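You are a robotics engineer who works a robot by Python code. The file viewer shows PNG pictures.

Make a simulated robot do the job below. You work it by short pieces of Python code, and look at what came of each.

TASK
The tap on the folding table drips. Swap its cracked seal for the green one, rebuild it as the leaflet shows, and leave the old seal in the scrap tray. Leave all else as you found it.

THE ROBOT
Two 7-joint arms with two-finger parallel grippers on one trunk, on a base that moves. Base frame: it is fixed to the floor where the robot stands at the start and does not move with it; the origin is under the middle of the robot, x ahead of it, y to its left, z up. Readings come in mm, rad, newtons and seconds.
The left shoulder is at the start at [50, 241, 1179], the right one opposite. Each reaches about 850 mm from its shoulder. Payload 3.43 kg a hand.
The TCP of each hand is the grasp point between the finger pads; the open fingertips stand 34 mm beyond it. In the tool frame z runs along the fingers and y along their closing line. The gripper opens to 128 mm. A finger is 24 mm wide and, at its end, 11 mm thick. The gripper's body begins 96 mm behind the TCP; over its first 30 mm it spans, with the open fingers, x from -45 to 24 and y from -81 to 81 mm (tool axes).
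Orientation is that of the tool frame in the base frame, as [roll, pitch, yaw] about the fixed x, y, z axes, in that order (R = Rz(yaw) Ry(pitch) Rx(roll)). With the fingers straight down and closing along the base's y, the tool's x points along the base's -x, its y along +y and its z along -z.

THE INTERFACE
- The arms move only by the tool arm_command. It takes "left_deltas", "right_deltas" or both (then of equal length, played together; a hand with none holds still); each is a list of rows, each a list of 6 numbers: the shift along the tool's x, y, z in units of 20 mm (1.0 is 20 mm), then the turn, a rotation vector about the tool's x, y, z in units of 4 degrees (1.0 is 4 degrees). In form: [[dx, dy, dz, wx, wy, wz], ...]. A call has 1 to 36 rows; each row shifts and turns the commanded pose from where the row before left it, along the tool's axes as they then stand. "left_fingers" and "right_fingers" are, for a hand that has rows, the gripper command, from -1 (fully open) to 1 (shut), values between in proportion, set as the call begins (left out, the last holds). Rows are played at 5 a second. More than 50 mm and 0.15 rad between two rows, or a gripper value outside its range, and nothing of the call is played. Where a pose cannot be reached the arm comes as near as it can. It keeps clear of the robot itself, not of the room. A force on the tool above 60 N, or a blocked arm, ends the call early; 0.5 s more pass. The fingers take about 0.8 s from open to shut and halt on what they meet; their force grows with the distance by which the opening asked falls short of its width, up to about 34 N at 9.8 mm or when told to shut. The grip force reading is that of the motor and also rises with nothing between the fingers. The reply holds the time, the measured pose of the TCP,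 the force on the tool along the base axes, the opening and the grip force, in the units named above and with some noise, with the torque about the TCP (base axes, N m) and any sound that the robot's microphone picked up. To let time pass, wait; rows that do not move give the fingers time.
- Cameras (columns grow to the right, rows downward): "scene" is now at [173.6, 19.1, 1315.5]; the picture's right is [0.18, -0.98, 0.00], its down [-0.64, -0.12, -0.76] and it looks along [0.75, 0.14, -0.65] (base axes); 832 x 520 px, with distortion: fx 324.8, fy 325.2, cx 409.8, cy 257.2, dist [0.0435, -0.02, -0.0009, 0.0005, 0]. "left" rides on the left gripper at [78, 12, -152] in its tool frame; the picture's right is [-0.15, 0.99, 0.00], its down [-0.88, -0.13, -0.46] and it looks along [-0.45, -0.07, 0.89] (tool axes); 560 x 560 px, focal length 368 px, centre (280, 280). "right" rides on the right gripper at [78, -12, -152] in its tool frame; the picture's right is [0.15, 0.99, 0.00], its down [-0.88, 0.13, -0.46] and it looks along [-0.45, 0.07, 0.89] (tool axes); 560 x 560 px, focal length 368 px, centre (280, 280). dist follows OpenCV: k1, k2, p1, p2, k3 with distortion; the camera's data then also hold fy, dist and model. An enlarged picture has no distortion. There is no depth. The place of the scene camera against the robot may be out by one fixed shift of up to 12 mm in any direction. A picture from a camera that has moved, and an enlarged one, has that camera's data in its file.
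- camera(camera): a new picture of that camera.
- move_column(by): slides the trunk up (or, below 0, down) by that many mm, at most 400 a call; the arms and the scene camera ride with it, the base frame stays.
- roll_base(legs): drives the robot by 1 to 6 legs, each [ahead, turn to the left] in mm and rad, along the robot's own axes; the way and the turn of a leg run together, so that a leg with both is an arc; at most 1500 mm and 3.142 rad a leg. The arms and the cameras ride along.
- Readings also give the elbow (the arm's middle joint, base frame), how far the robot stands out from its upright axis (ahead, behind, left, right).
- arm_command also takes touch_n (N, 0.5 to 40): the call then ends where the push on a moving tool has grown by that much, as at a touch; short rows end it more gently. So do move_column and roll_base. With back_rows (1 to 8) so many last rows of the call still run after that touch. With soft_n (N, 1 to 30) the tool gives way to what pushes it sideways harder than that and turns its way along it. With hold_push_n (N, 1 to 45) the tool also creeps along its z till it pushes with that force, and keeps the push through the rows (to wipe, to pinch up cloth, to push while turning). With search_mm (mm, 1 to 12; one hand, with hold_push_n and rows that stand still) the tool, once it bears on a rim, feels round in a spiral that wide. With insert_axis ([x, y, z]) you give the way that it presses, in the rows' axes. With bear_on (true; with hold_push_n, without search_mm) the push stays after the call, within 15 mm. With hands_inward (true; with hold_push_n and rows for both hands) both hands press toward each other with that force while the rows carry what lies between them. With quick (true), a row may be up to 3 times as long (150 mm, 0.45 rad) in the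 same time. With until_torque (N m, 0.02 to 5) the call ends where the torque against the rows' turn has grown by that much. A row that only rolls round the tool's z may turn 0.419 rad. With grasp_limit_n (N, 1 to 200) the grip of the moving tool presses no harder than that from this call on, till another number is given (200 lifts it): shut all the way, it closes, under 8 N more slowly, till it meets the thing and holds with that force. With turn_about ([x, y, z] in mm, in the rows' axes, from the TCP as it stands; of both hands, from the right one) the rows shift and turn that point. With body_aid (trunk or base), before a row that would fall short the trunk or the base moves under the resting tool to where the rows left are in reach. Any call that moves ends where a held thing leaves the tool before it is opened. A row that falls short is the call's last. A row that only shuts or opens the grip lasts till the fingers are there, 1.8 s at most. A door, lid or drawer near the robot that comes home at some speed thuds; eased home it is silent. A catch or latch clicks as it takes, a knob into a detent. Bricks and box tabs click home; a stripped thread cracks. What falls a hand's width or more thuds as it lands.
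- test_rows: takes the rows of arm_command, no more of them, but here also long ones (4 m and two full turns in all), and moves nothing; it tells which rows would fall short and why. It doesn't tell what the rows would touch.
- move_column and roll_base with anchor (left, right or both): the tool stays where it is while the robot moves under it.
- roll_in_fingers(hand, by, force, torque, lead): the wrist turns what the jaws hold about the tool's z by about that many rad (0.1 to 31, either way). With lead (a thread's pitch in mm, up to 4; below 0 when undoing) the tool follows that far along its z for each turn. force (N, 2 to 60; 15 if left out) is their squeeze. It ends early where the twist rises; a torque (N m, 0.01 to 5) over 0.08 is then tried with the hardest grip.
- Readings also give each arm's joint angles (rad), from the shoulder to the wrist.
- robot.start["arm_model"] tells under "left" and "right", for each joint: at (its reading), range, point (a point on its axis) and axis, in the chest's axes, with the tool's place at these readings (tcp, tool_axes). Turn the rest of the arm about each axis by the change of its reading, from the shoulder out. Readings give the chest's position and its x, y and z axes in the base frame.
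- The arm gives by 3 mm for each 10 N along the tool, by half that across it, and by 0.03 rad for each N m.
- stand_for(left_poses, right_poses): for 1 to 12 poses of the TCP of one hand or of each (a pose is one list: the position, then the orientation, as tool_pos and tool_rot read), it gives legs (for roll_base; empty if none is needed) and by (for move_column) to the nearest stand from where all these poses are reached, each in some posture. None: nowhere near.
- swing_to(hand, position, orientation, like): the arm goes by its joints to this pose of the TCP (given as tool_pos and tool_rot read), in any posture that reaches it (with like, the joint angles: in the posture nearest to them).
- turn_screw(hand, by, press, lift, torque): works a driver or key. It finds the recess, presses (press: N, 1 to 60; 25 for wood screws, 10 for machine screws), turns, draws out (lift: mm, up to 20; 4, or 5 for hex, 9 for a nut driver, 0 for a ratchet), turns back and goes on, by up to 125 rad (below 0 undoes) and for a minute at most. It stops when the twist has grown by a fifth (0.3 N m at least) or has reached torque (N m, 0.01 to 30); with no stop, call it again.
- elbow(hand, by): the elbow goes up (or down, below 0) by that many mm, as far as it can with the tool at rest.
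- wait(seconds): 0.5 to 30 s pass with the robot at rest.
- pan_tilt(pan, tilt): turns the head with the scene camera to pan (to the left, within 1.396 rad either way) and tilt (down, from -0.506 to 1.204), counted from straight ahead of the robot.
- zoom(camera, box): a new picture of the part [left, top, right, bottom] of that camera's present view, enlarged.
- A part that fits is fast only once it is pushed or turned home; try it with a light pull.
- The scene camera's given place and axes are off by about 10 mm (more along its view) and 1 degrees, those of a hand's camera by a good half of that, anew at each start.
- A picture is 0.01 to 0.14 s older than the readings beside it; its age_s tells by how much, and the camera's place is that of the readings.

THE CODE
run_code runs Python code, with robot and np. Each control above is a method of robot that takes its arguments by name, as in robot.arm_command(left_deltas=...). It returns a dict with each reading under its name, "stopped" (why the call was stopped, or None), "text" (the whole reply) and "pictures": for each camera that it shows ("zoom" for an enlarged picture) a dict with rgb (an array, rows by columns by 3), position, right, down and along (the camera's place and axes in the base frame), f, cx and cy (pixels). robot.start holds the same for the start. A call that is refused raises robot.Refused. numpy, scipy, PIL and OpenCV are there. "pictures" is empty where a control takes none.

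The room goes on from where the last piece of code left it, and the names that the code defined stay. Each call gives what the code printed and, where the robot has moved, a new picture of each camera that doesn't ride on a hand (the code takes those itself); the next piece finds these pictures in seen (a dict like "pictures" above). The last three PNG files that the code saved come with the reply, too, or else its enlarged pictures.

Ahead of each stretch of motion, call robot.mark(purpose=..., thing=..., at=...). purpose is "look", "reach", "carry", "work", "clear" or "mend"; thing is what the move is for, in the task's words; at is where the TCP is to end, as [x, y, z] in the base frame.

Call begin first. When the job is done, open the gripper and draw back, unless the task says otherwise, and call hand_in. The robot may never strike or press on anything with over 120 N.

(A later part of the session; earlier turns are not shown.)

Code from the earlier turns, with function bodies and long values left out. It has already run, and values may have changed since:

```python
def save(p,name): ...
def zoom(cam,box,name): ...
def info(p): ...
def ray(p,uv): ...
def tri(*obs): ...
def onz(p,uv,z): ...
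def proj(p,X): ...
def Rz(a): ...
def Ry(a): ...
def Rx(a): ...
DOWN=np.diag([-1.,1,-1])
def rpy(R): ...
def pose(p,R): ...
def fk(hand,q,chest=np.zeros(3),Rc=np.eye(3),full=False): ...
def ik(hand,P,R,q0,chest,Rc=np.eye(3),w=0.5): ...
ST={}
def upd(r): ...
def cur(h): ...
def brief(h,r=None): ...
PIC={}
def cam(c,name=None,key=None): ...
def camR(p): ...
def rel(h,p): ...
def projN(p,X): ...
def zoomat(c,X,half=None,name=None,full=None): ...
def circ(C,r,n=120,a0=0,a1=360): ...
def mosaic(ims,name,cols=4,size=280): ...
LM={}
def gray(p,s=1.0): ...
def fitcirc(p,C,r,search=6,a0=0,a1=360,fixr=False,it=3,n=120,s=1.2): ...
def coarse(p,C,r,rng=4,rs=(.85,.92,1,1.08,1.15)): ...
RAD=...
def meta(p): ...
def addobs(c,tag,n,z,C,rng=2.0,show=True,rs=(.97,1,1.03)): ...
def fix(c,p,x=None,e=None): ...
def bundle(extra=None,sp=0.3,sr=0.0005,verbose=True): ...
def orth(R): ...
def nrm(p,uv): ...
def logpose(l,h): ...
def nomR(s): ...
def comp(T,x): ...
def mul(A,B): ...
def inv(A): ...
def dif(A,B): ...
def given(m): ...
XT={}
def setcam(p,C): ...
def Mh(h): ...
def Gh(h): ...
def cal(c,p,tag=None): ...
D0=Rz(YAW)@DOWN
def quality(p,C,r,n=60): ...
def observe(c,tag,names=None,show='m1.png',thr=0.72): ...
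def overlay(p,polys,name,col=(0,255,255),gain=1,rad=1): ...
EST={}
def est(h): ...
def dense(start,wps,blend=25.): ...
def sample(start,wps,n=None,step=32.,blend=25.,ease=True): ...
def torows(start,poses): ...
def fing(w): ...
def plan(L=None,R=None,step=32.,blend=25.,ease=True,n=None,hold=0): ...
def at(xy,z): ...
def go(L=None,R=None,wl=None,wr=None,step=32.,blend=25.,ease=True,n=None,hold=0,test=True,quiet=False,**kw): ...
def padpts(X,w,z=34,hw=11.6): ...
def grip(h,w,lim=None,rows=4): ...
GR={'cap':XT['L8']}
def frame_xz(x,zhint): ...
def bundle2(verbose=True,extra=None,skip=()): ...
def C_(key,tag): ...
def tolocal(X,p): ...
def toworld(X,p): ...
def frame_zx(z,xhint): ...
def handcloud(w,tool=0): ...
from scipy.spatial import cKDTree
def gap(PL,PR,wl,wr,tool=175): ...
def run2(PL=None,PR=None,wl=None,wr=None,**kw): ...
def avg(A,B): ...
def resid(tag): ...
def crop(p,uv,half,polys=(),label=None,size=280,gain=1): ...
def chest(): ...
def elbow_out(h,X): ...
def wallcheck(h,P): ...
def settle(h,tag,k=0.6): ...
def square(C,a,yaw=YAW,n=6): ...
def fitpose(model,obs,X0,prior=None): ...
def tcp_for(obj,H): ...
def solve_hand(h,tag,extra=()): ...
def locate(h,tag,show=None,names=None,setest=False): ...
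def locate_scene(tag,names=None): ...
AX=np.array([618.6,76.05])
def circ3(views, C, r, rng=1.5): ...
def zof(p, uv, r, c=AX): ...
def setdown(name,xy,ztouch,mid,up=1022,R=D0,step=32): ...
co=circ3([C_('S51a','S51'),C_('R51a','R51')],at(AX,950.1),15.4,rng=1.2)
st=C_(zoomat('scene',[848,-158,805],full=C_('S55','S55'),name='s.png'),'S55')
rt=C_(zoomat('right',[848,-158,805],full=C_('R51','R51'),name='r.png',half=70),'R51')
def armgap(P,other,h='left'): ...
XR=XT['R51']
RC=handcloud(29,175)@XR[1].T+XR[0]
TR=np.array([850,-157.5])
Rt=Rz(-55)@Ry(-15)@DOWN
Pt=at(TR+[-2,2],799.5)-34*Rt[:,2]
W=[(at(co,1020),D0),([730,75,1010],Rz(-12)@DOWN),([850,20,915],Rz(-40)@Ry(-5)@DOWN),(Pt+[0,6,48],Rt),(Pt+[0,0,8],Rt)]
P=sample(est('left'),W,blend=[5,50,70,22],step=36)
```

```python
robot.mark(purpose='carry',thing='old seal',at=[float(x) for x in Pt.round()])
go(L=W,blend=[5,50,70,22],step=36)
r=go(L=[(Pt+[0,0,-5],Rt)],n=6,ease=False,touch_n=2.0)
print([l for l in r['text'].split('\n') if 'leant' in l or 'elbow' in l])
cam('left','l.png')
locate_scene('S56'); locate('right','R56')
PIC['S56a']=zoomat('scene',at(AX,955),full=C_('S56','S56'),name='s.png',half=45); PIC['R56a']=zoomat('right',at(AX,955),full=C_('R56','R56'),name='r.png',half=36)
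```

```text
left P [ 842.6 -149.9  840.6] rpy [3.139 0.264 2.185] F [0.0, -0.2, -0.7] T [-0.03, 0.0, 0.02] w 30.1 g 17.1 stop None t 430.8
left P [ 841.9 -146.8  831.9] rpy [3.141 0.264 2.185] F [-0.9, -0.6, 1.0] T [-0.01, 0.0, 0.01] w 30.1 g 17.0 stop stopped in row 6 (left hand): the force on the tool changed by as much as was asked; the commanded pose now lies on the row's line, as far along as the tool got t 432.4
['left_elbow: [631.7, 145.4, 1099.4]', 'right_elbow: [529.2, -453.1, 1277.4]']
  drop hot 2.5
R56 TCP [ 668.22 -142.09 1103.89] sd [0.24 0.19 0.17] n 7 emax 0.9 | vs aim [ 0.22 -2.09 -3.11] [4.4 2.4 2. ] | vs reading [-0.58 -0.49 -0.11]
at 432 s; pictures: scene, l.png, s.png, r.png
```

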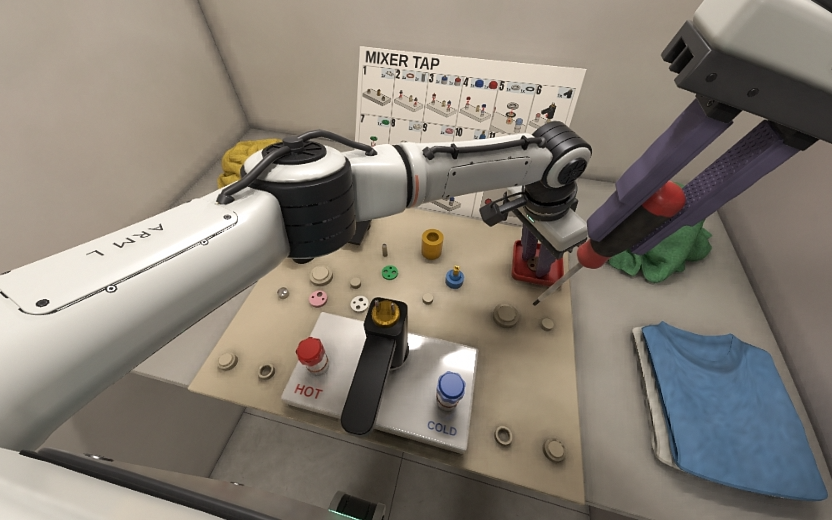

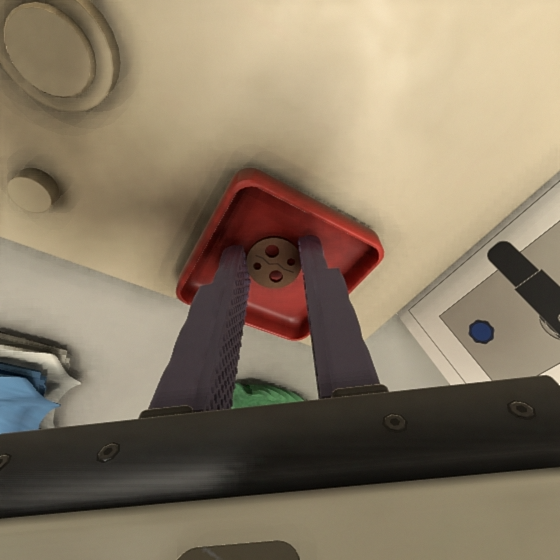

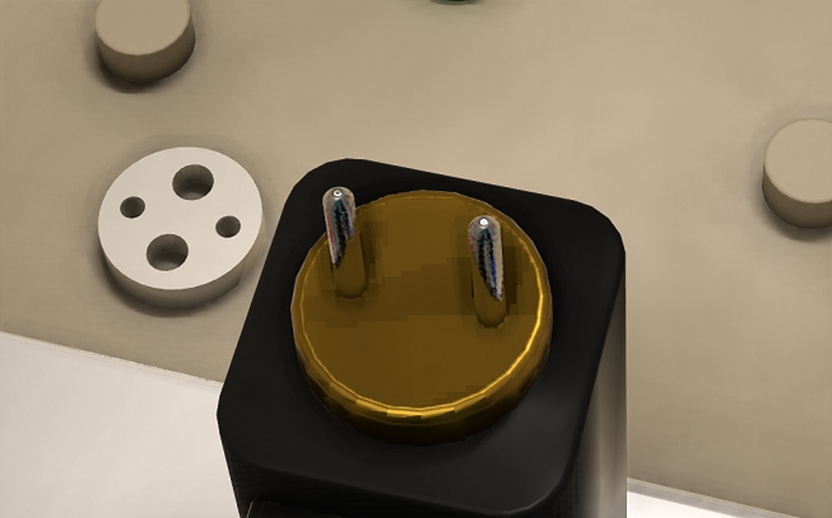

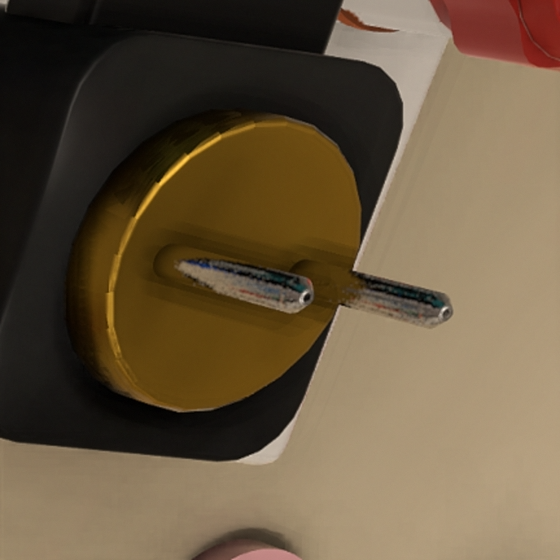

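```python
s=C_('S56a','S56'); r_=C_('R56a','R56')
pa=tri((s,(337.5,194)),(r_,(444,312))); pb=tri((s,(484,222)),(r_,(306,297))); print(pa,pb)
PINC=(pa[0]+pb[0])/2; d=pa[0]-pb[0]; PINA=np.degrees(np.arctan2(-d[0],d[1])); print(PINC,PINA,np.linalg.norm(d))
robot.mark(purpose='clear',thing='old seal',at=[840,-140,890])
grip('left',39,rows=1)
G=LM['green'].copy(); Rg=Rz(-91)@DOWN
EST['left']=(cur('left')[0],Rt)
robot.mark(purpose='reach',thing='green seal',at=[float(G[0]),float(G[1]),826.6])
W=[(Pt+[0,6,60],Rt),([835,-30,905],Rz(-72)@Ry(-5)@DOWN),(at(G+[0,-5,0],905),Rg),(at(G,866),Rg)]
P=sample(est('left'),W,blend=[25,60,20],step=36); print(gap(P,[XR]*len(P),39,29),armgap(P,RC)); print([toworld(p,[0,0,36]).round(0).tolist() for p in P])
```

```text
(array([618.9,  85.3, 969.9]), [0.2, 0.2]) (array([618.3,  66.3, 970.1]), [0.1, 0.1])
[618.6  75.8 970. ] -1.8087393224921338 19.01052340152685
left P [ 841.7 -146.2  832.4] rpy [3.141 0.264 2.185] F [0.0, -0.1, 0.3] T [0.0, 0.02, -0.01] w 39.0 g 0.0 stop None t 433.2
[59, 58, 55, 51, 58, 65, 67, 79, 101, 130, 154, 169, 175, 178] [(53, 0), (55, 0), (57, 0), (67, 0), (77, 0), (87, 0), (96, 0), (107, 0), (119, 0), (135, 0), (152, 0), (169, 0), (178, 0), (181, 0)]
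[[847.0, -153.0, 804.0], [848.0, -152.0, 820.0], [848.0, -149.0, 845.0], [845.0, -122.0, 860.0], [842.0, -90.0, 863.0], [837.0, -58.0, 866.0], [830.0, -26.0, 868.0], [821.0, 5.0, 869.0], [809.0, 36.0, 869.0], [798.0, 66.0, 869.0], [787.0, 96.0, 869.0], [781.0, 112.0, 852.0], [781.0, 114.0, 837.0], [781.0, 115.0, 830.0]]
at 433 s; pictures: scene
```

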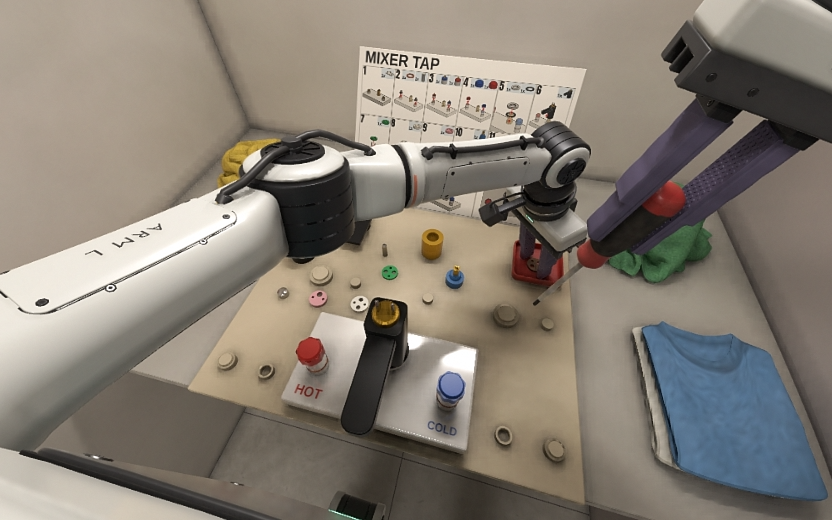

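```python
go(L=W,blend=[25,60,20],step=36)
X=settle('left','L57',0.7); save(PIC['L57'],'l.png')
PIC['L57a']=zoomat('left',G,full=C_('L57','L57'),name='l2.png',half=50)
zoomat('scene',[848,-158,805],full=C_('S55','S55'),name='s.png');
```

```text
left P [779.5 114.7 865.3] rpy [ 3.138e+00 -3.000e-03  1.557e+00] F [-0.2, 1.0, 0.2] T [0.04, -0.01, 0.0] w 39.0 g 0.1 stop None t 436.3
L57 TCP [780.24 114.6  865.62] sd [0.11 0.11 0.29] n 2 emax 0.9 | vs aim [-0.88 -0.27 -0.38] [ 2.5 -3.2  2.9] | vs reading [ 0.74 -0.1   0.32]
at 436 s; pictures: scene, l.png, l2.png, s.png
```

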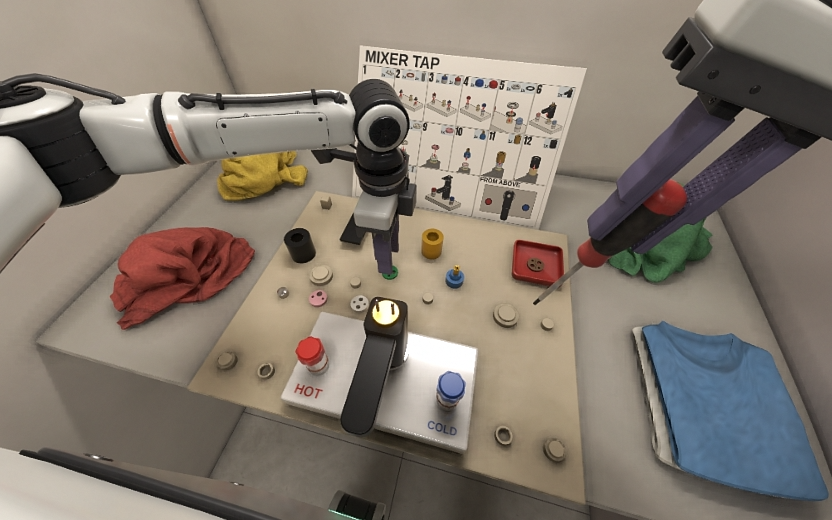

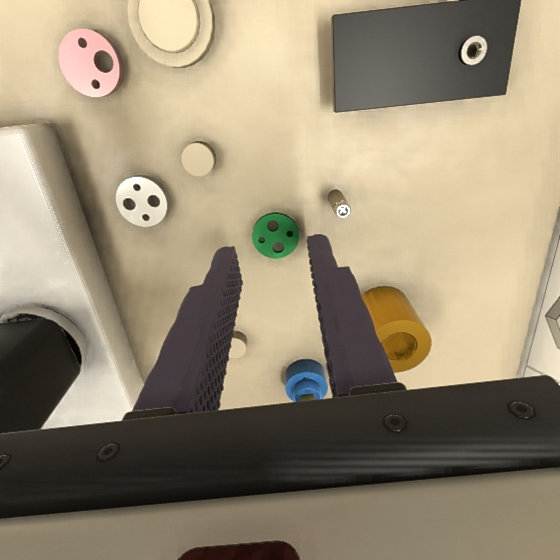

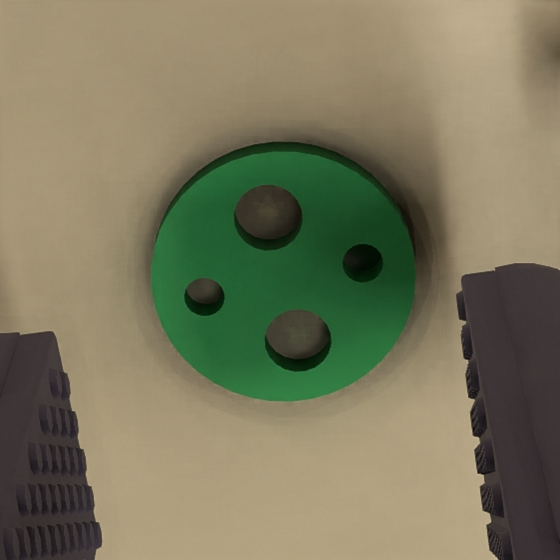

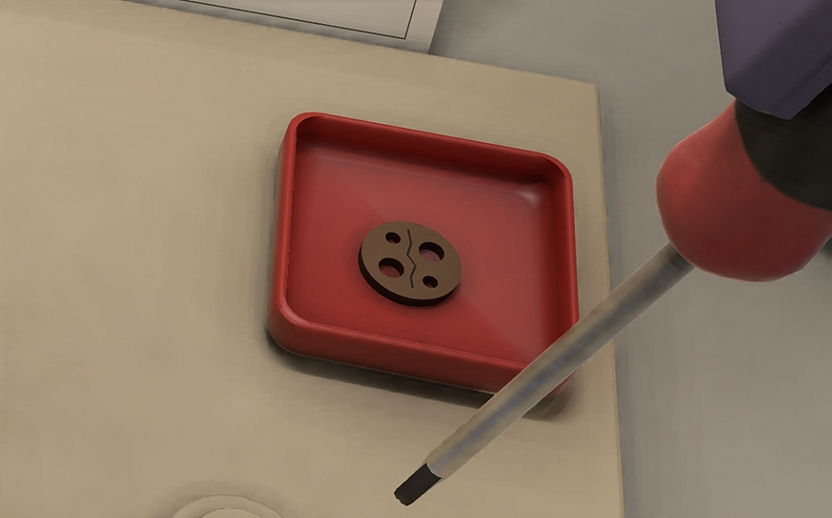

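```python
go(L=[(at(G,832),Rg)],step=12)
X=settle('left','L58',0.7)
r=go(L=[(at(G,826.3),Rg)],n=4,ease=False,touch_n=2.0)
X=locate('left','L59'); print(ST['left_contact_force'])
```

```text
left P [782.6 114.2 832.1] rpy [ 3.138e+00 -3.000e-03  1.557e+00] F [-0.2, 0.5, -0.1] T [-0.01, 0.01, -0.01] w 39.0 g 0.0 stop None t 437.8
L58 TCP [782.71 114.59 831.62] sd [0.19 0.09 0.39] n 1 emax 0.2 | vs aim [ 1.59 -0.27 -0.38] [ 2.6 -2.2  2.6] | vs reading [ 0.11  0.39 -0.48]
left P [781.3 111.2 825.5] rpy [-3.14   0.005  1.552] F [0.2, 0.8, 0.7] T [0.02, -0.03, 0.0] w 39.0 g 0.1 stop None t 439.1
L59 TCP [781.16 112.3  825.8 ] sd [0.18 0.09 0.39] n 1 emax 0.6 | vs aim [ 0.05 -2.57 -0.5 ] [-3.4  2.4 -1.9] | vs reading [-0.14  1.1   0.3 ]
[0.2, 0.8, 0.7]
at 439 s; pictures: scene, 1404_zoom.png, 1405_zoom.png, 1406_zoom.png
```

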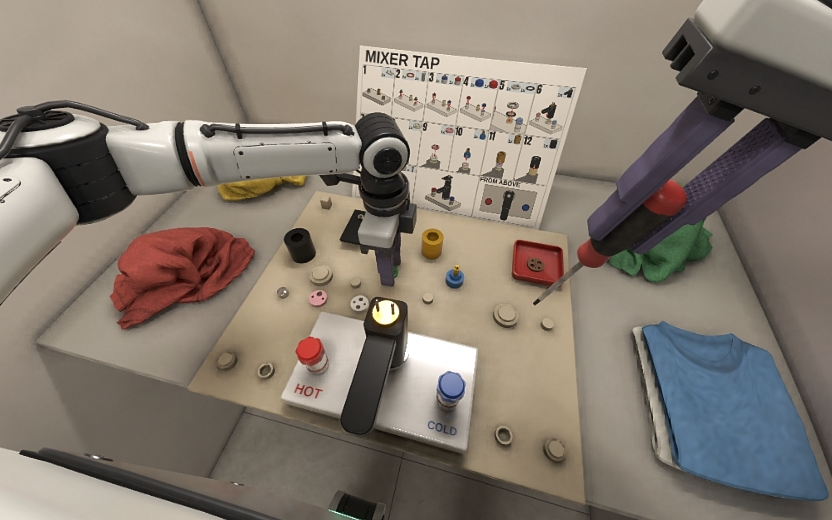

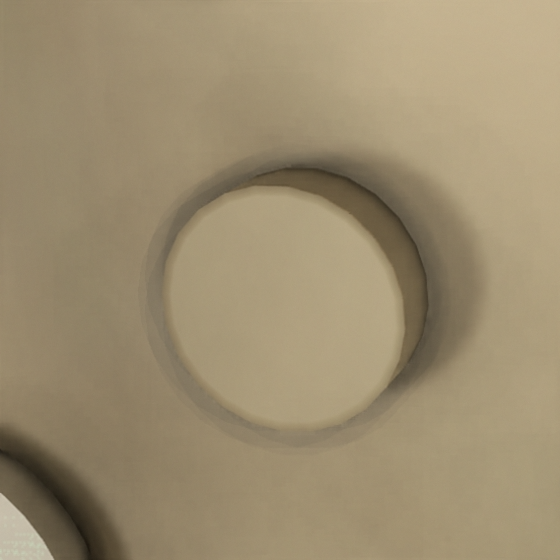

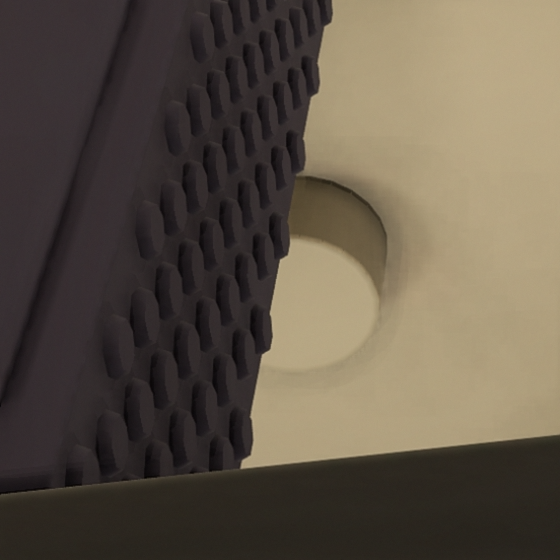

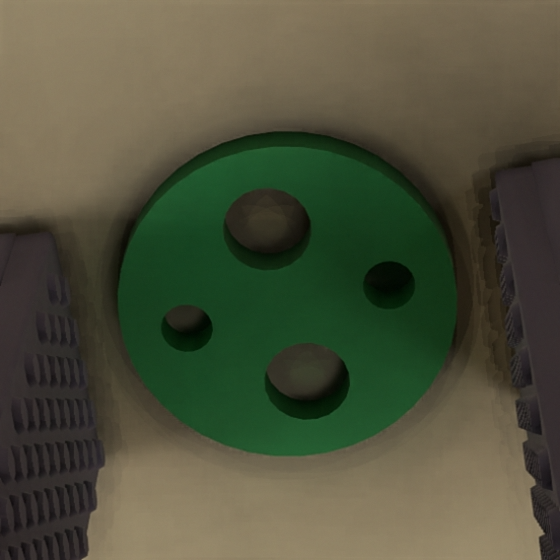

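```python
grip('left',0,lim=22,rows=1)
RAD.pop('green')
PIC['L60a']=zoom('left',[215,195,335,315],'l.png')
robot.mark(purpose='carry',thing='green seal',at=[618.6,75.8,981])
def toolcam(p): return setcam(p,Mh('left'))
def holes(p,z,guess,r=2.3,R=15.47):
    # hole centres and rim centre in the tool frame, on the plane z
    pc=toolcam(p); out=[]; polys=[]
    for uv in guess:
        o,d=ray(pc,uv); C=o+d*(z-o[2])/d[2]; C,rr,e=fitcirc(pc,C,r,search=4); out.append(C); polys.append(circ(C,rr,24)); print('hole',C.round(2),round(rr,2),round(e,2))
    c=(out[0]+out[1])/2; d=out[0]-out[1]; ang=np.degrees(np.arctan2(d[0],d[1]))
    print('centre',c.round(2),'spacing',np.linalg.norm(d).round(2),'angle',ang.round(2))
    overlay(pc,polys+[circ(c,R,60)],'h.png',gain=1.4); return c,d/np.linalg.norm(d)
print('old seal:'); c_old,d_old=holes(PIC['L55a'],30.2,[(354,265),(197,285)])
```

```text
left P [781.3 111.2 825.5] rpy [-3.14   0.005  1.552] F [0.1, 0.0, 0.3] T [-0.04, -0.02, -0.01] w 29.7 g 20.2 stop None t 440.0
old seal:
hole [-1.29  9.37 30.2 ] 2.34 0.22
hole [-1.06 -9.64 30.2 ] 2.34 0.24
centre [-1.17 -0.14 30.2 ] spacing 19.01 angle -0.7
at 440 s; pictures: scene, l.png, h.png
```

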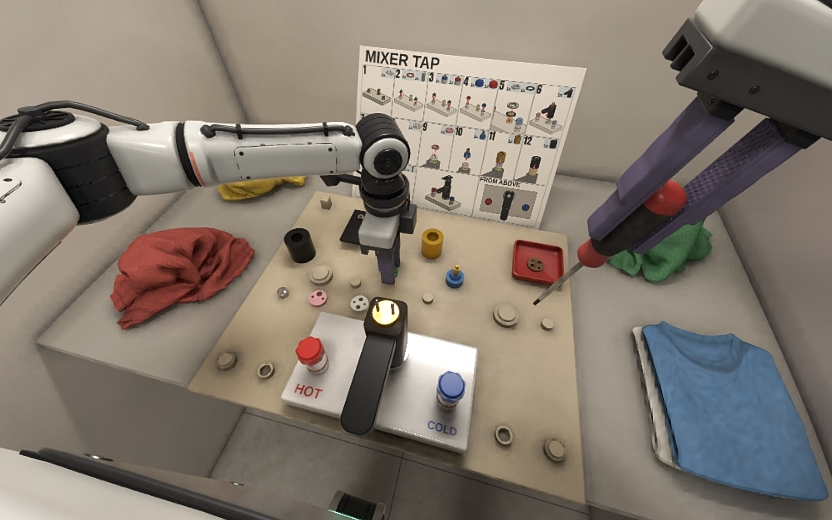

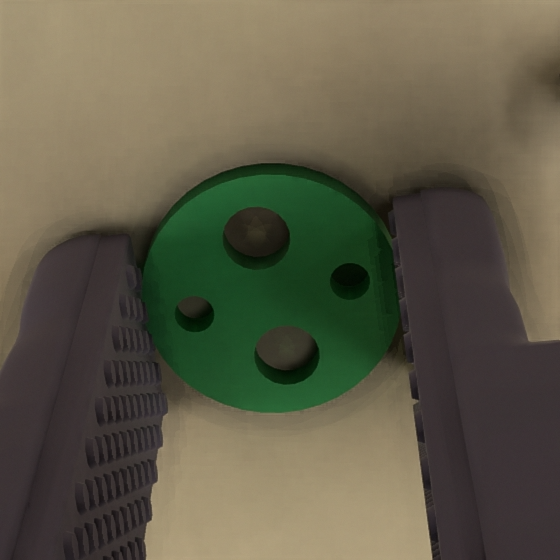

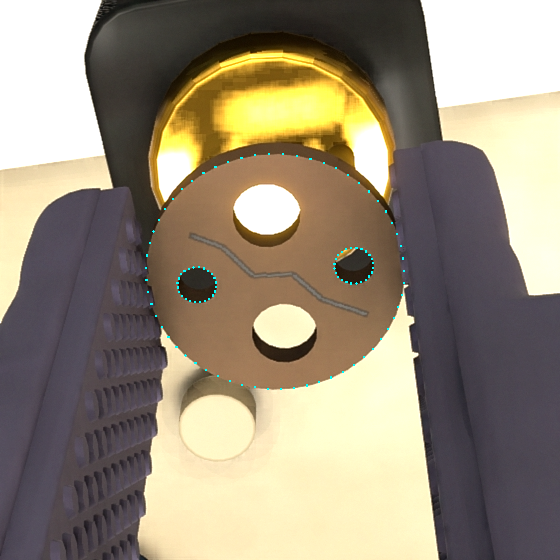

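```python
cg,dg=holes(PIC['L60a'],29.8,[(350,280),(195,313)])
def over(c,d,xy,ang,z):
    # TCP pose that puts the held part's centre c over xy with its hole line d along the pins
    yaw=ang-np.degrees(np.arctan2(d[0],d[1])); R=Rz(yaw)@DOWN
    chk=R@d; assert abs(np.degrees(np.arctan2(-chk[0],chk[1]))-ang)<.2
    return at(np.array(xy[:2])-(R@c)[:2],z),R
PINA=-1.4; PINC=np.array([618.65,75.85,970.])
Xo=over(cg,dg,PINC,PINA,1009.5); print(Xo[0],np.degrees(rpy(Xo[1])))
EST['left']=(avg(XT['L59'],EST['left'])[0],Rg)
W=[(at(EST['left'][0],900),Rg),([745,105,1030],Rz(-45)@DOWN),(at(Xo[0],1040),Xo[1]),Xo]
P=sample(est('left'),W,blend=[35,60,14],step=32); print(gap(P,[XR]*len(P),31,29)); print([toworld(p,[0,0,34]).round(0).tolist() for p in P])
go(L=W,blend=[35,60,14],step=32)
X=locate('left','L61'); locate_scene('S61')
PIC['L61a']=zoom('left',[215,195,335,315],'l.png'); cg2,dg2=holes(PIC['L61a'],29.8,[(350,280),(195,313)])
PIC['S61a']=zoomat('scene',at(AX,968),full=C_('S61','S61'),name='s.png',half=45)
def miss(X,c,d):
    w=toworld(X,c); v=X[1]@d; print('centre off',(w-PINC)[:2].round(2),'z',w[2].round(1),'angle off',(np.degrees(np.arctan2(-v[0],v[1]))-PINA).round(2)); return (w-PINC)[:2]
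e=miss(X,cg2,dg2)
```

```text
hole [ 3.02  9.4  29.8 ] 2.34 0.01
hole [ 1.49 -9.53 29.8 ] 2.34 0.21
centre [ 2.26 -0.06 29.8 ] spacing 18.98 angle 4.62
[ 620.90159522   75.67739409 1009.5       ] [180.           0.         173.98220783]
[177, 178, 179, 173, 163, 155, 148, 142, 130, 114, 101, 90, 81, 73, 67, 63, 61, 58, 63, 68, 71]
[[781.0, 114.0, 797.0], [781.0, 114.0, 806.0], [781.0, 114.0, 822.0], [781.0, 114.0, 844.0], [779.0, 113.0, 871.0], [774.0, 112.0, 893.0], [769.0, 111.0, 911.0], [764.0, 109.0, 929.0], [759.0, 108.0, 947.0], [754.0, 107.0, 964.0], [746.0, 105.0, 979.0], [734.0, 102.0, 990.0], [719.0, 99.0, 997.0], [700.0, 94.0, 1000.0], [680.0, 90.0, 1001.0], [660.0, 85.0, 1003.0], [641.0, 80.0, 1004.0], [625.0, 77.0, 1004.0], [621.0, 76.0, 990.0], [621.0, 76.0, 981.0], [621.0, 76.0, 976.0]]
left P [ 619.9   77.1 1010.3] rpy [-3.139e+00 -1.000e-03  3.029e+00] F [-0.9, 0.8, 0.0] T [0.01, 0.02, -0.04] w 29.7 g 20.2 stop None t 444.6
L61 TCP [ 620.78   76.11 1010.48] sd [0.1  0.11 0.06] n 10 emax 0.7 | vs aim [-0.12  0.44  0.98] [-2.2  3.3 -5.6] | vs reading [ 0.88 -0.99  0.18]
hole [ 3.03  9.41 29.8 ] 2.37 0.25
hole [ 1.42 -9.52 29.8 ] 2.33 0.0
centre [ 2.23 -0.06 29.8 ] spacing 19.0 angle 4.86
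centre off [-0.18  0.39] z 980.7 angle off -0.08
at 445 s; pictures: scene, l.png, h.png, s.png
```

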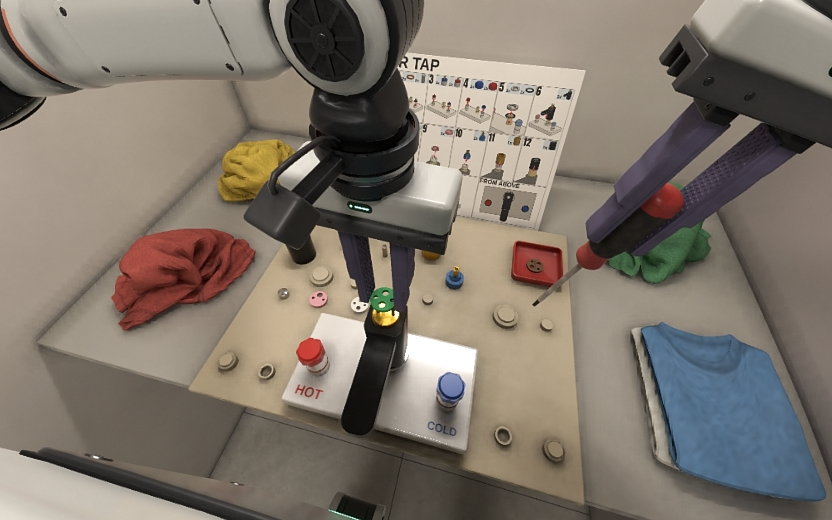

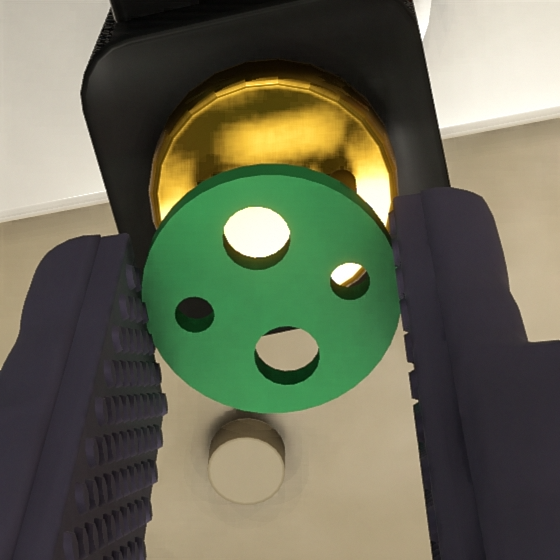

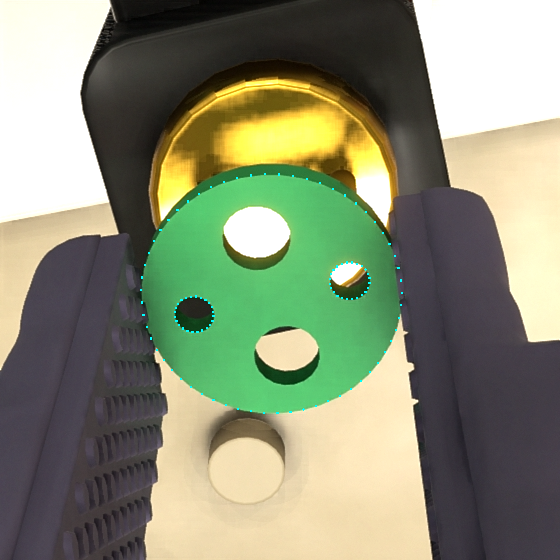

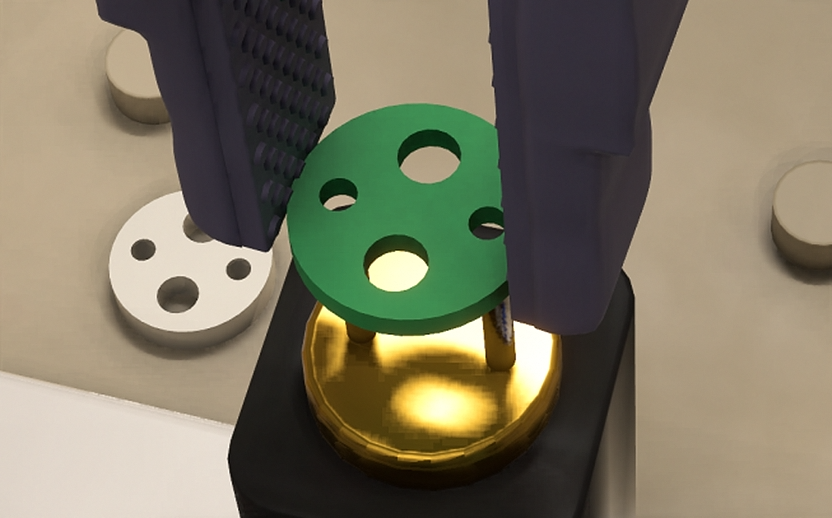

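```python
def relmove(h,dv,n,**kw):
    E_=est(h); return go(**{h[0].upper():[(E_[0]+np.array(dv,float),E_[1])]},n=n,ease=False,**kw)
robot.mark(purpose='work',thing='green seal',at=[620.9,75.7,980])
r=relmove('left',[-e[0]*.7,-e[1]*.7,-33],14,touch_n=4)
X=locate('left','L62'); miss(X,cg2,dg2)
PIC['L62a']=zoom('left',[215,195,335,315],'l.png'); zoomat('scene',at(AX,958),full=C_('S61','S61'),name='s.png',half=45);
```

```text
left P [ 621.4   76.  1002.3] rpy [-3.139e+00 -1.000e-03  3.029e+00] F [0.0, 0.0, -1.1] T [-0.05, 0.04, -0.01] w 29.7 g 19.9 stop stopped in row 5 (left hand): the force on the tool changed by as much as was asked; the commanded pose now lies on the row's line, as far along as the tool got t 446.2
L62 TCP [ 620.29   76.32 1002.24] sd [0.11 0.12 0.09] n 8 emax 0.5 | vs aim [-1.11  0.32 -0.06] [-0.4  1.5  1.5] | vs reading [-1.11  0.32 -0.06]
centre off [-0.66  0.58] z 972.4 angle off -0.1
at 446 s; pictures: scene, l.png, s.png
```

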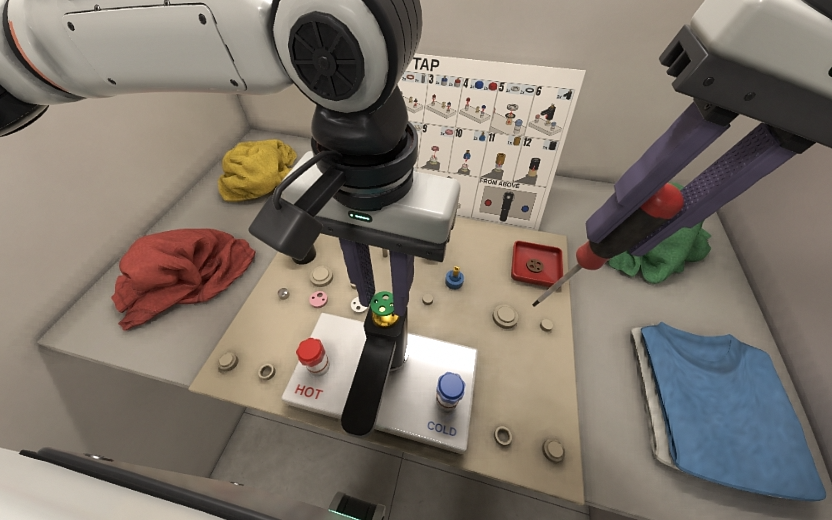

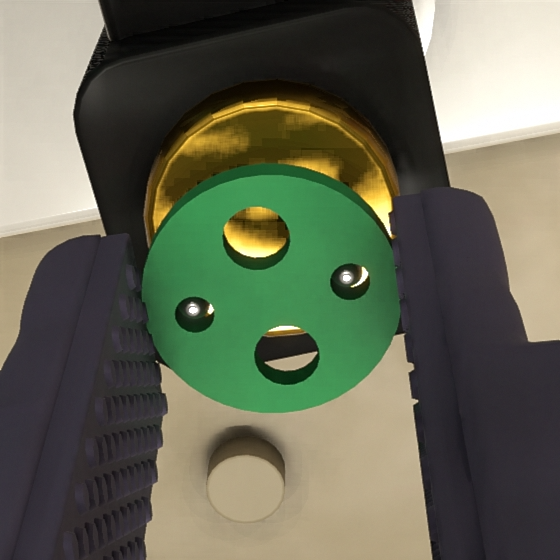

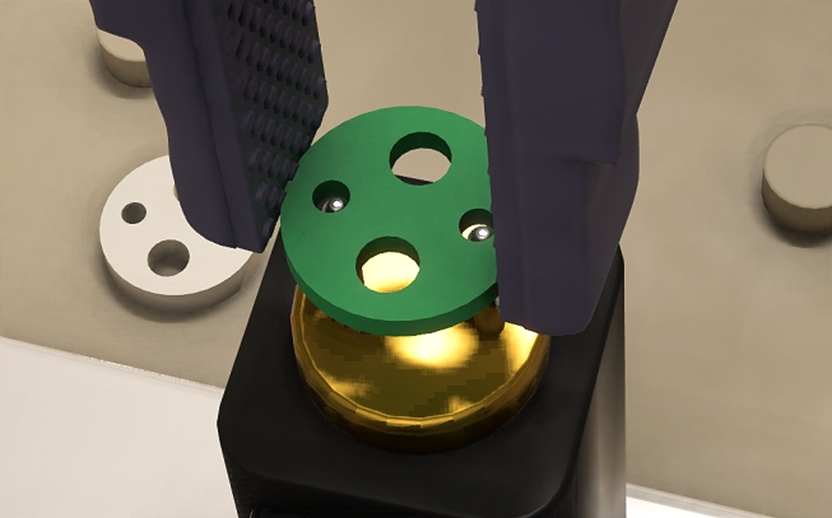

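```python
def thread_on(e,dz,touch=5,lead=2):
    X=est('left'); P=[(X[0]+np.r_[-e*(i+1)/lead,-.15*(i+1)],X[1]) for i in range(lead)]
    n=int(np.ceil(abs(dz)/2.5)); P+=[(P[-1][0]+[0,0,dz*(i+1)/n],X[1]) for i in range(n)]
    return run2(PL=P,touch_n=touch)
EST['left']=X
r=thread_on(np.array([-.7,.6]),-25)
X=locate('left','L63'); miss(X,cg2,dg2)
PIC['L63a']=zoom('left',[215,195,335,315],'l.png'); zoomat('scene',at(AX,958),full=C_('S61','S61'),name='s.png',half=45);
```

```text
left P [619.6  75.4 980. ] rpy [-3.139e+00 -1.000e-03  3.029e+00] F [0.3, -0.4, 0.5] T [0.0, -0.01, 0.03] w 29.7 g 19.8 stop stopped in row 12 (left hand): the force on the tool changed by as much as was asked; the commanded pose now lies on the row's line, as far along as the tool got t 449.3
L63 TCP [620.73  75.55 980.01] sd [0.09 0.11 0.08] n 8 emax 0.6 | vs aim [1.13 0.15 0.01] [-0.   0.7  1.3] | vs reading [1.13 0.15 0.01]
centre off [-0.2  -0.19] z 950.2 angle off -0.11
at 449 s; pictures: scene, l.png, s.png
```

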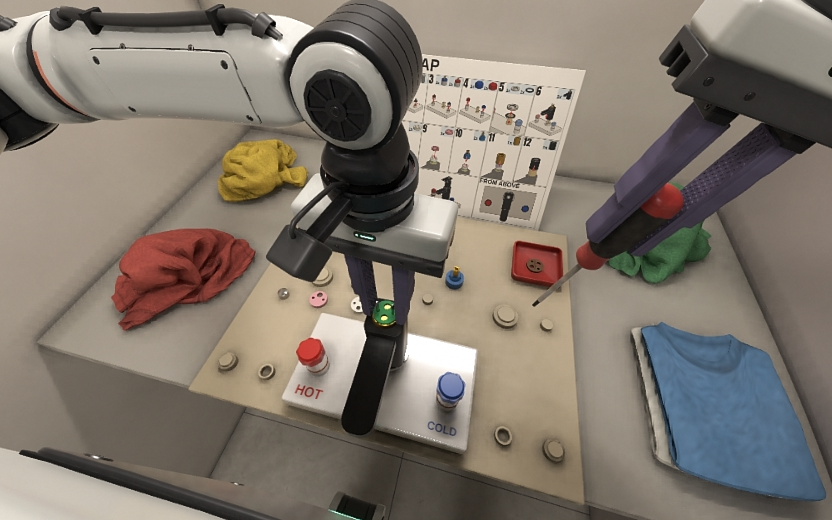

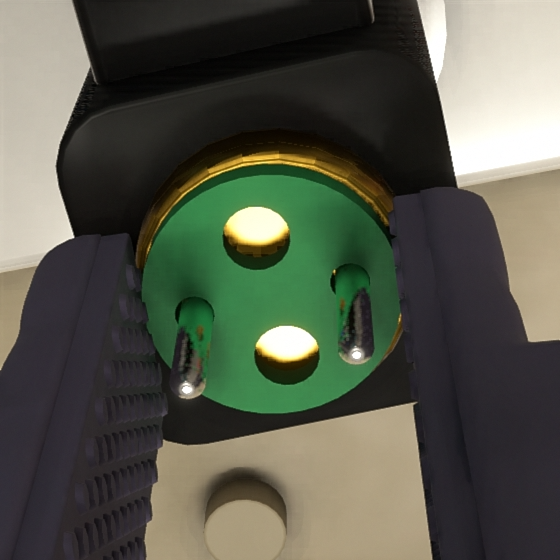

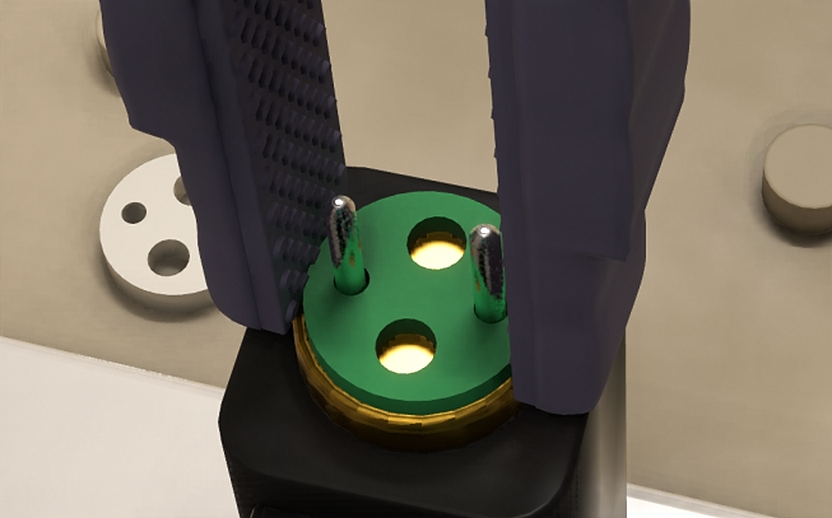

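```python
X=XT['L63']; EST['left']=(X[0],Xo[1])
robot.mark(purpose='clear',thing='green seal',at=[620,76,1020])
grip('left',44,rows=1)
cW,dW=holes(PIC['L51a'],27.9,[(352,249),(194,274)]); Ww=toworld(GR['white_down'],cW); print(Ww)
robot.mark(purpose='reach',thing='white disc',at=[float(Ww[0]),float(Ww[1]),827.4])
W=[(at(X[0],1024),Xo[1]),([692,142,1010],D0),(at(Ww,905),D0),(at(Ww,838),D0)]
P=sample(est('left'),W,blend=[12,45,30],step=34); print([toworld(p,[0,0,34]).round(0).tolist() for p in P])
go(L=W,blend=[12,45,30],step=34)
X=locate('left','L64'); PIC['L64a']=zoom('left',[215,195,335,315],'l.png')
locate_scene('S64'); locate('right','R64')
PIC['S64a']=zoomat('scene',at(AX,955),full=C_('S64','S64'),name='s.png',half=45); PIC['R64a']=zoomat('right',at(AX,955),full=C_('R64','R64'),name='r.png',half=36)
circ3([C_('S64a','S64'),C_('R64a','R64')],at(AX,950.1),15.4,rng=1.2)
```

```text
left P [619.6  75.5 979.9] rpy [-3.139e+00 -1.000e-03  3.037e+00] F [0.2, -0.2, 0.0] T [-0.01, -0.03, 0.03] w 43.9 g 0.2 stop None t 449.9
hole [ 1.94  9.42 27.9 ] 2.33 0.01
hole [ 1.43 -9.55 27.9 ] 2.34 0.0
centre [ 1.68 -0.06 27.9 ] spacing 18.98 angle 1.54
[703.17532951 151.37011576 799.27727536]
[[621.0, 76.0, 952.0], [621.0, 76.0, 968.0], [627.0, 81.0, 988.0], [648.0, 101.0, 985.0], [669.0, 120.0, 979.0], [687.0, 137.0, 964.0], [696.0, 145.0, 938.0], [699.0, 148.0, 909.0], [702.0, 150.0, 880.0], [703.0, 151.0, 851.0], [703.0, 151.0, 826.0], [703.0, 151.0, 810.0], [703.0, 151.0, 804.0]]
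left P [703.4 149.3 837.3] rpy [ 3.141e+00 -2.000e-03  3.081e+00] F [-0.3, -0.2, -0.9] T [0.0, -0.01, 0.0] w 43.9 g 0.1 stop None t 452.9
L64 TCP [703.39 150.2  837.41] sd [0.1  0.11 0.12] n 2 emax 0.2 | vs aim [ 0.22 -1.17 -0.59] [ 1.2  2.8 -0.5] | vs reading [-0.01  0.9   0.11]
R64 TCP [ 668.46 -142.14 1104.36] sd [0.22 0.22 0.15] n 6 emax 0.9 | vs aim [ 0.46 -2.14 -2.64] [4.5 2.6 2.3] | vs reading [-0.44 -0.44  0.26]
circle [618.51  75.67 950.29] r [15.48, 15.49] res [0.0, 0.0]
at 453 s; pictures: scene, l.png, s.png, r.png
```

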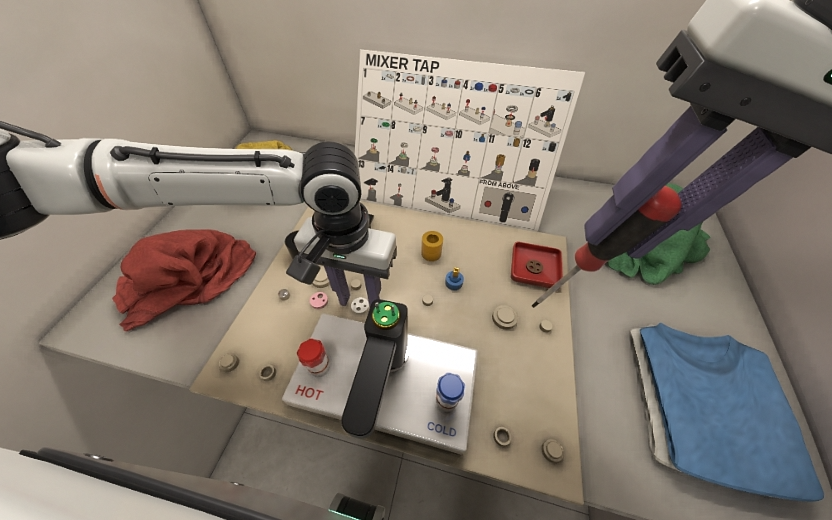

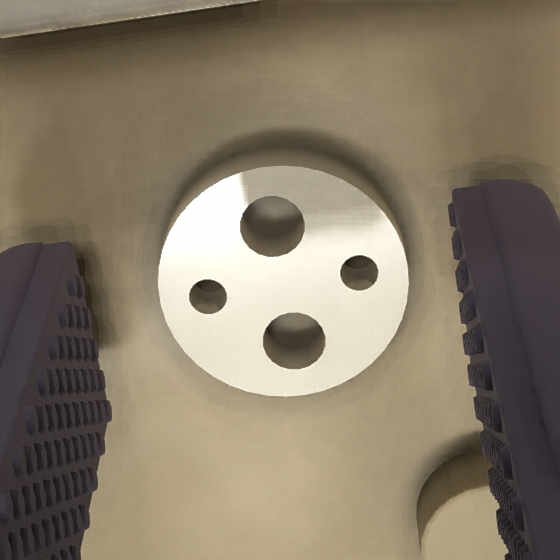

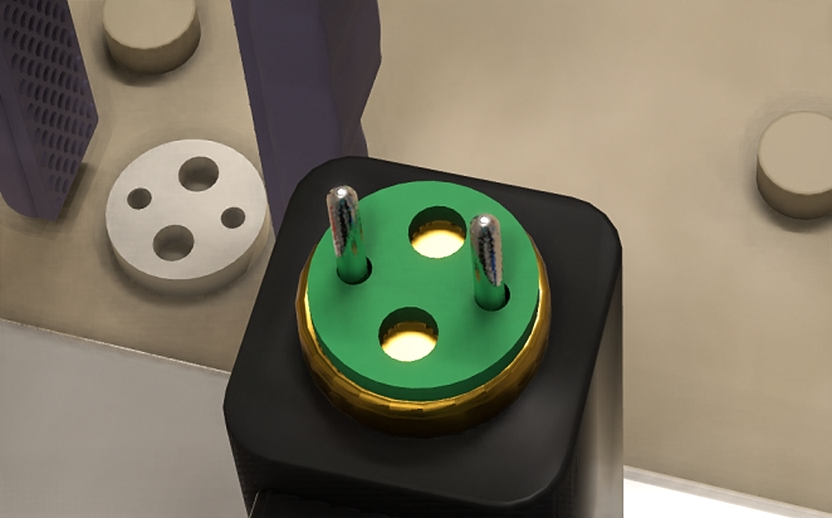

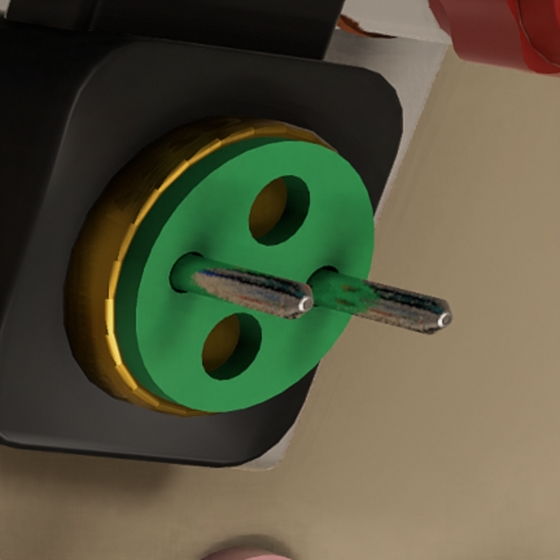

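```python
def pins(s,r_,sa,ra,sb,rb):
    global PINC,PINA
    pa=tri((s,sa),(r_,ra)); pb=tri((s,sb),(r_,rb)); print(pa,pb)
    PINC=(pa[0]+pb[0])/2; d=pa[0]-pb[0]; PINA=np.degrees(np.arctan2(-d[0],d[1])); print('pins',PINC,round(PINA,2))
pins(C_('S64a','S64'),C_('R64a','R64'),(341.5,192),(443,320),(484.5,220),(305,303))
r=relmove('left',[0,1.0,-9.8],4,touch_n=2.5)
grip('left',0,lim=25,rows=1)
X=locate('left','L65'); PIC['L65a']=zoom('left',[215,195,335,315],'l.png')
```

```text
(array([619. ,  85.5, 969.9]), [0.0, 0.0]) (array([618.3,  66.4, 970.1]), [0.1, 0.1])
pins [618.65  75.95 970.  ] -2.1
left P [703.2 152.4 826.8] rpy [ 3.142e+00 -1.000e-03  3.081e+00] F [-0.1, -0.2, -0.2] T [0.03, 0.02, -0.02] w 43.9 g 0.1 stop None t 454.2
left P [703.2 152.5 827. ] rpy [ 3.142e+00 -1.000e-03  3.081e+00] F [0.2, -0.8, 1.1] T [-0.02, -0.01, 0.01] w 29.9 g 22.2 stop None t 455.2
L65 TCP [702.62 151.9  827.84] sd [0.09 0.11 0.12] n 2 emax 0.5 | vs aim [-0.55 -0.47 -0.36] [-0.2  2.3 -0. ] | vs reading [-0.58 -0.6   0.84]
at 455 s; pictures: scene, l.png
```

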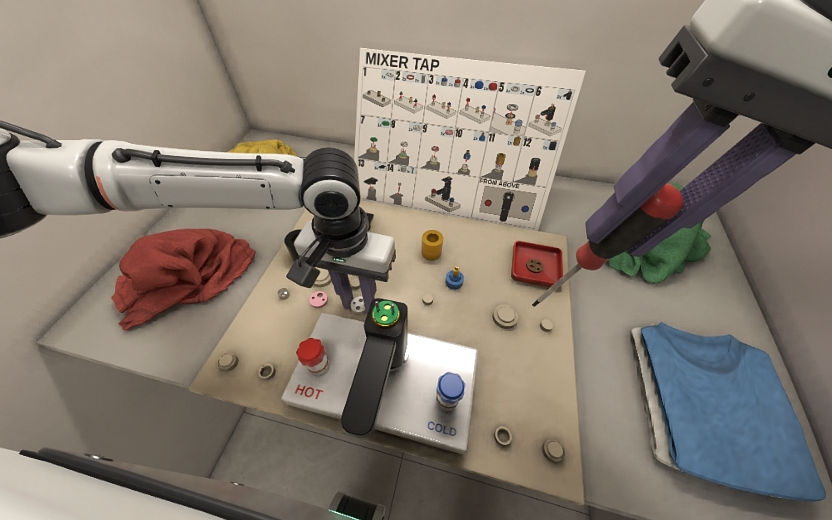

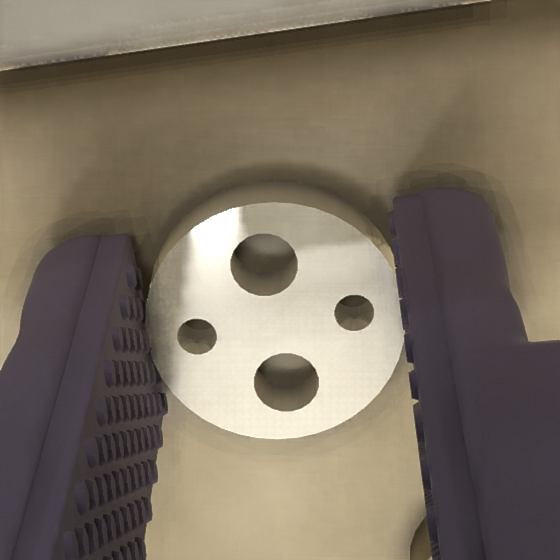

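```python
cW,dW=holes(PIC['L65a'],28.55,[(354,313),(197,336)])
Xo=over(cW,dW,PINC,PINA,1008.3); EST['left']=(avg(XT['L65'],EST['left'])[0],D0)
robot.mark(purpose='carry',thing='white disc',at=[float(Xo[0][0]),float(Xo[0][1]),986])
W=[(at(EST['left'][0],930),D0),([697,143,1026],D0),(at(Xo[0],1034),Xo[1]),Xo]
P=sample(est('left'),W,blend=[30,40,12],step=32); print([toworld(p,[0,0,35.5]).round(0).tolist() for p in P])
go(L=W,blend=[30,40,12],step=32)
X=locate('left','L66'); e=miss(X,cW,dW); PIC['L66a']=zoom('left',[215,195,335,315],'l.png')
```

```text
hole [-0.53  9.4  28.55] 2.33 0.01
hole [-0.91 -9.57 28.55] 2.33 0.03
centre [-0.72 -0.08 28.55] spacing 18.97 angle 1.14
[[703.0, 152.0, 798.0], [703.0, 152.0, 812.0], [703.0, 152.0, 835.0], [703.0, 152.0, 863.0], [703.0, 152.0, 892.0], [701.0, 150.0, 920.0], [700.0, 147.0, 948.0], [694.0, 141.0, 975.0], [677.0, 126.0, 991.0], [656.0, 108.0, 995.0], [635.0, 90.0, 997.0], [619.0, 77.0, 992.0], [618.0, 76.0, 979.0], [618.0, 76.0, 973.0]]
left P [ 618.1   75.6 1009.3] rpy [ 3.142e+00 -3.000e-03  3.081e+00] F [-0.3, -0.2, -1.2] T [0.03, 0.0, 0.0] w 29.9 g 23.0 stop None t 458.3
L66 TCP [ 618.06   76.42 1010.04] sd [0.11 0.11 0.07] n 9 emax 0.8 | vs aim [0.13 0.35 1.74] [ 0.3  2.9 -2.9] | vs reading [-0.04  0.82  0.74]
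centre off [0.05 0.36] z 981.5 angle off -0.17
at 458 s; pictures: scene, h.png, l.png
```

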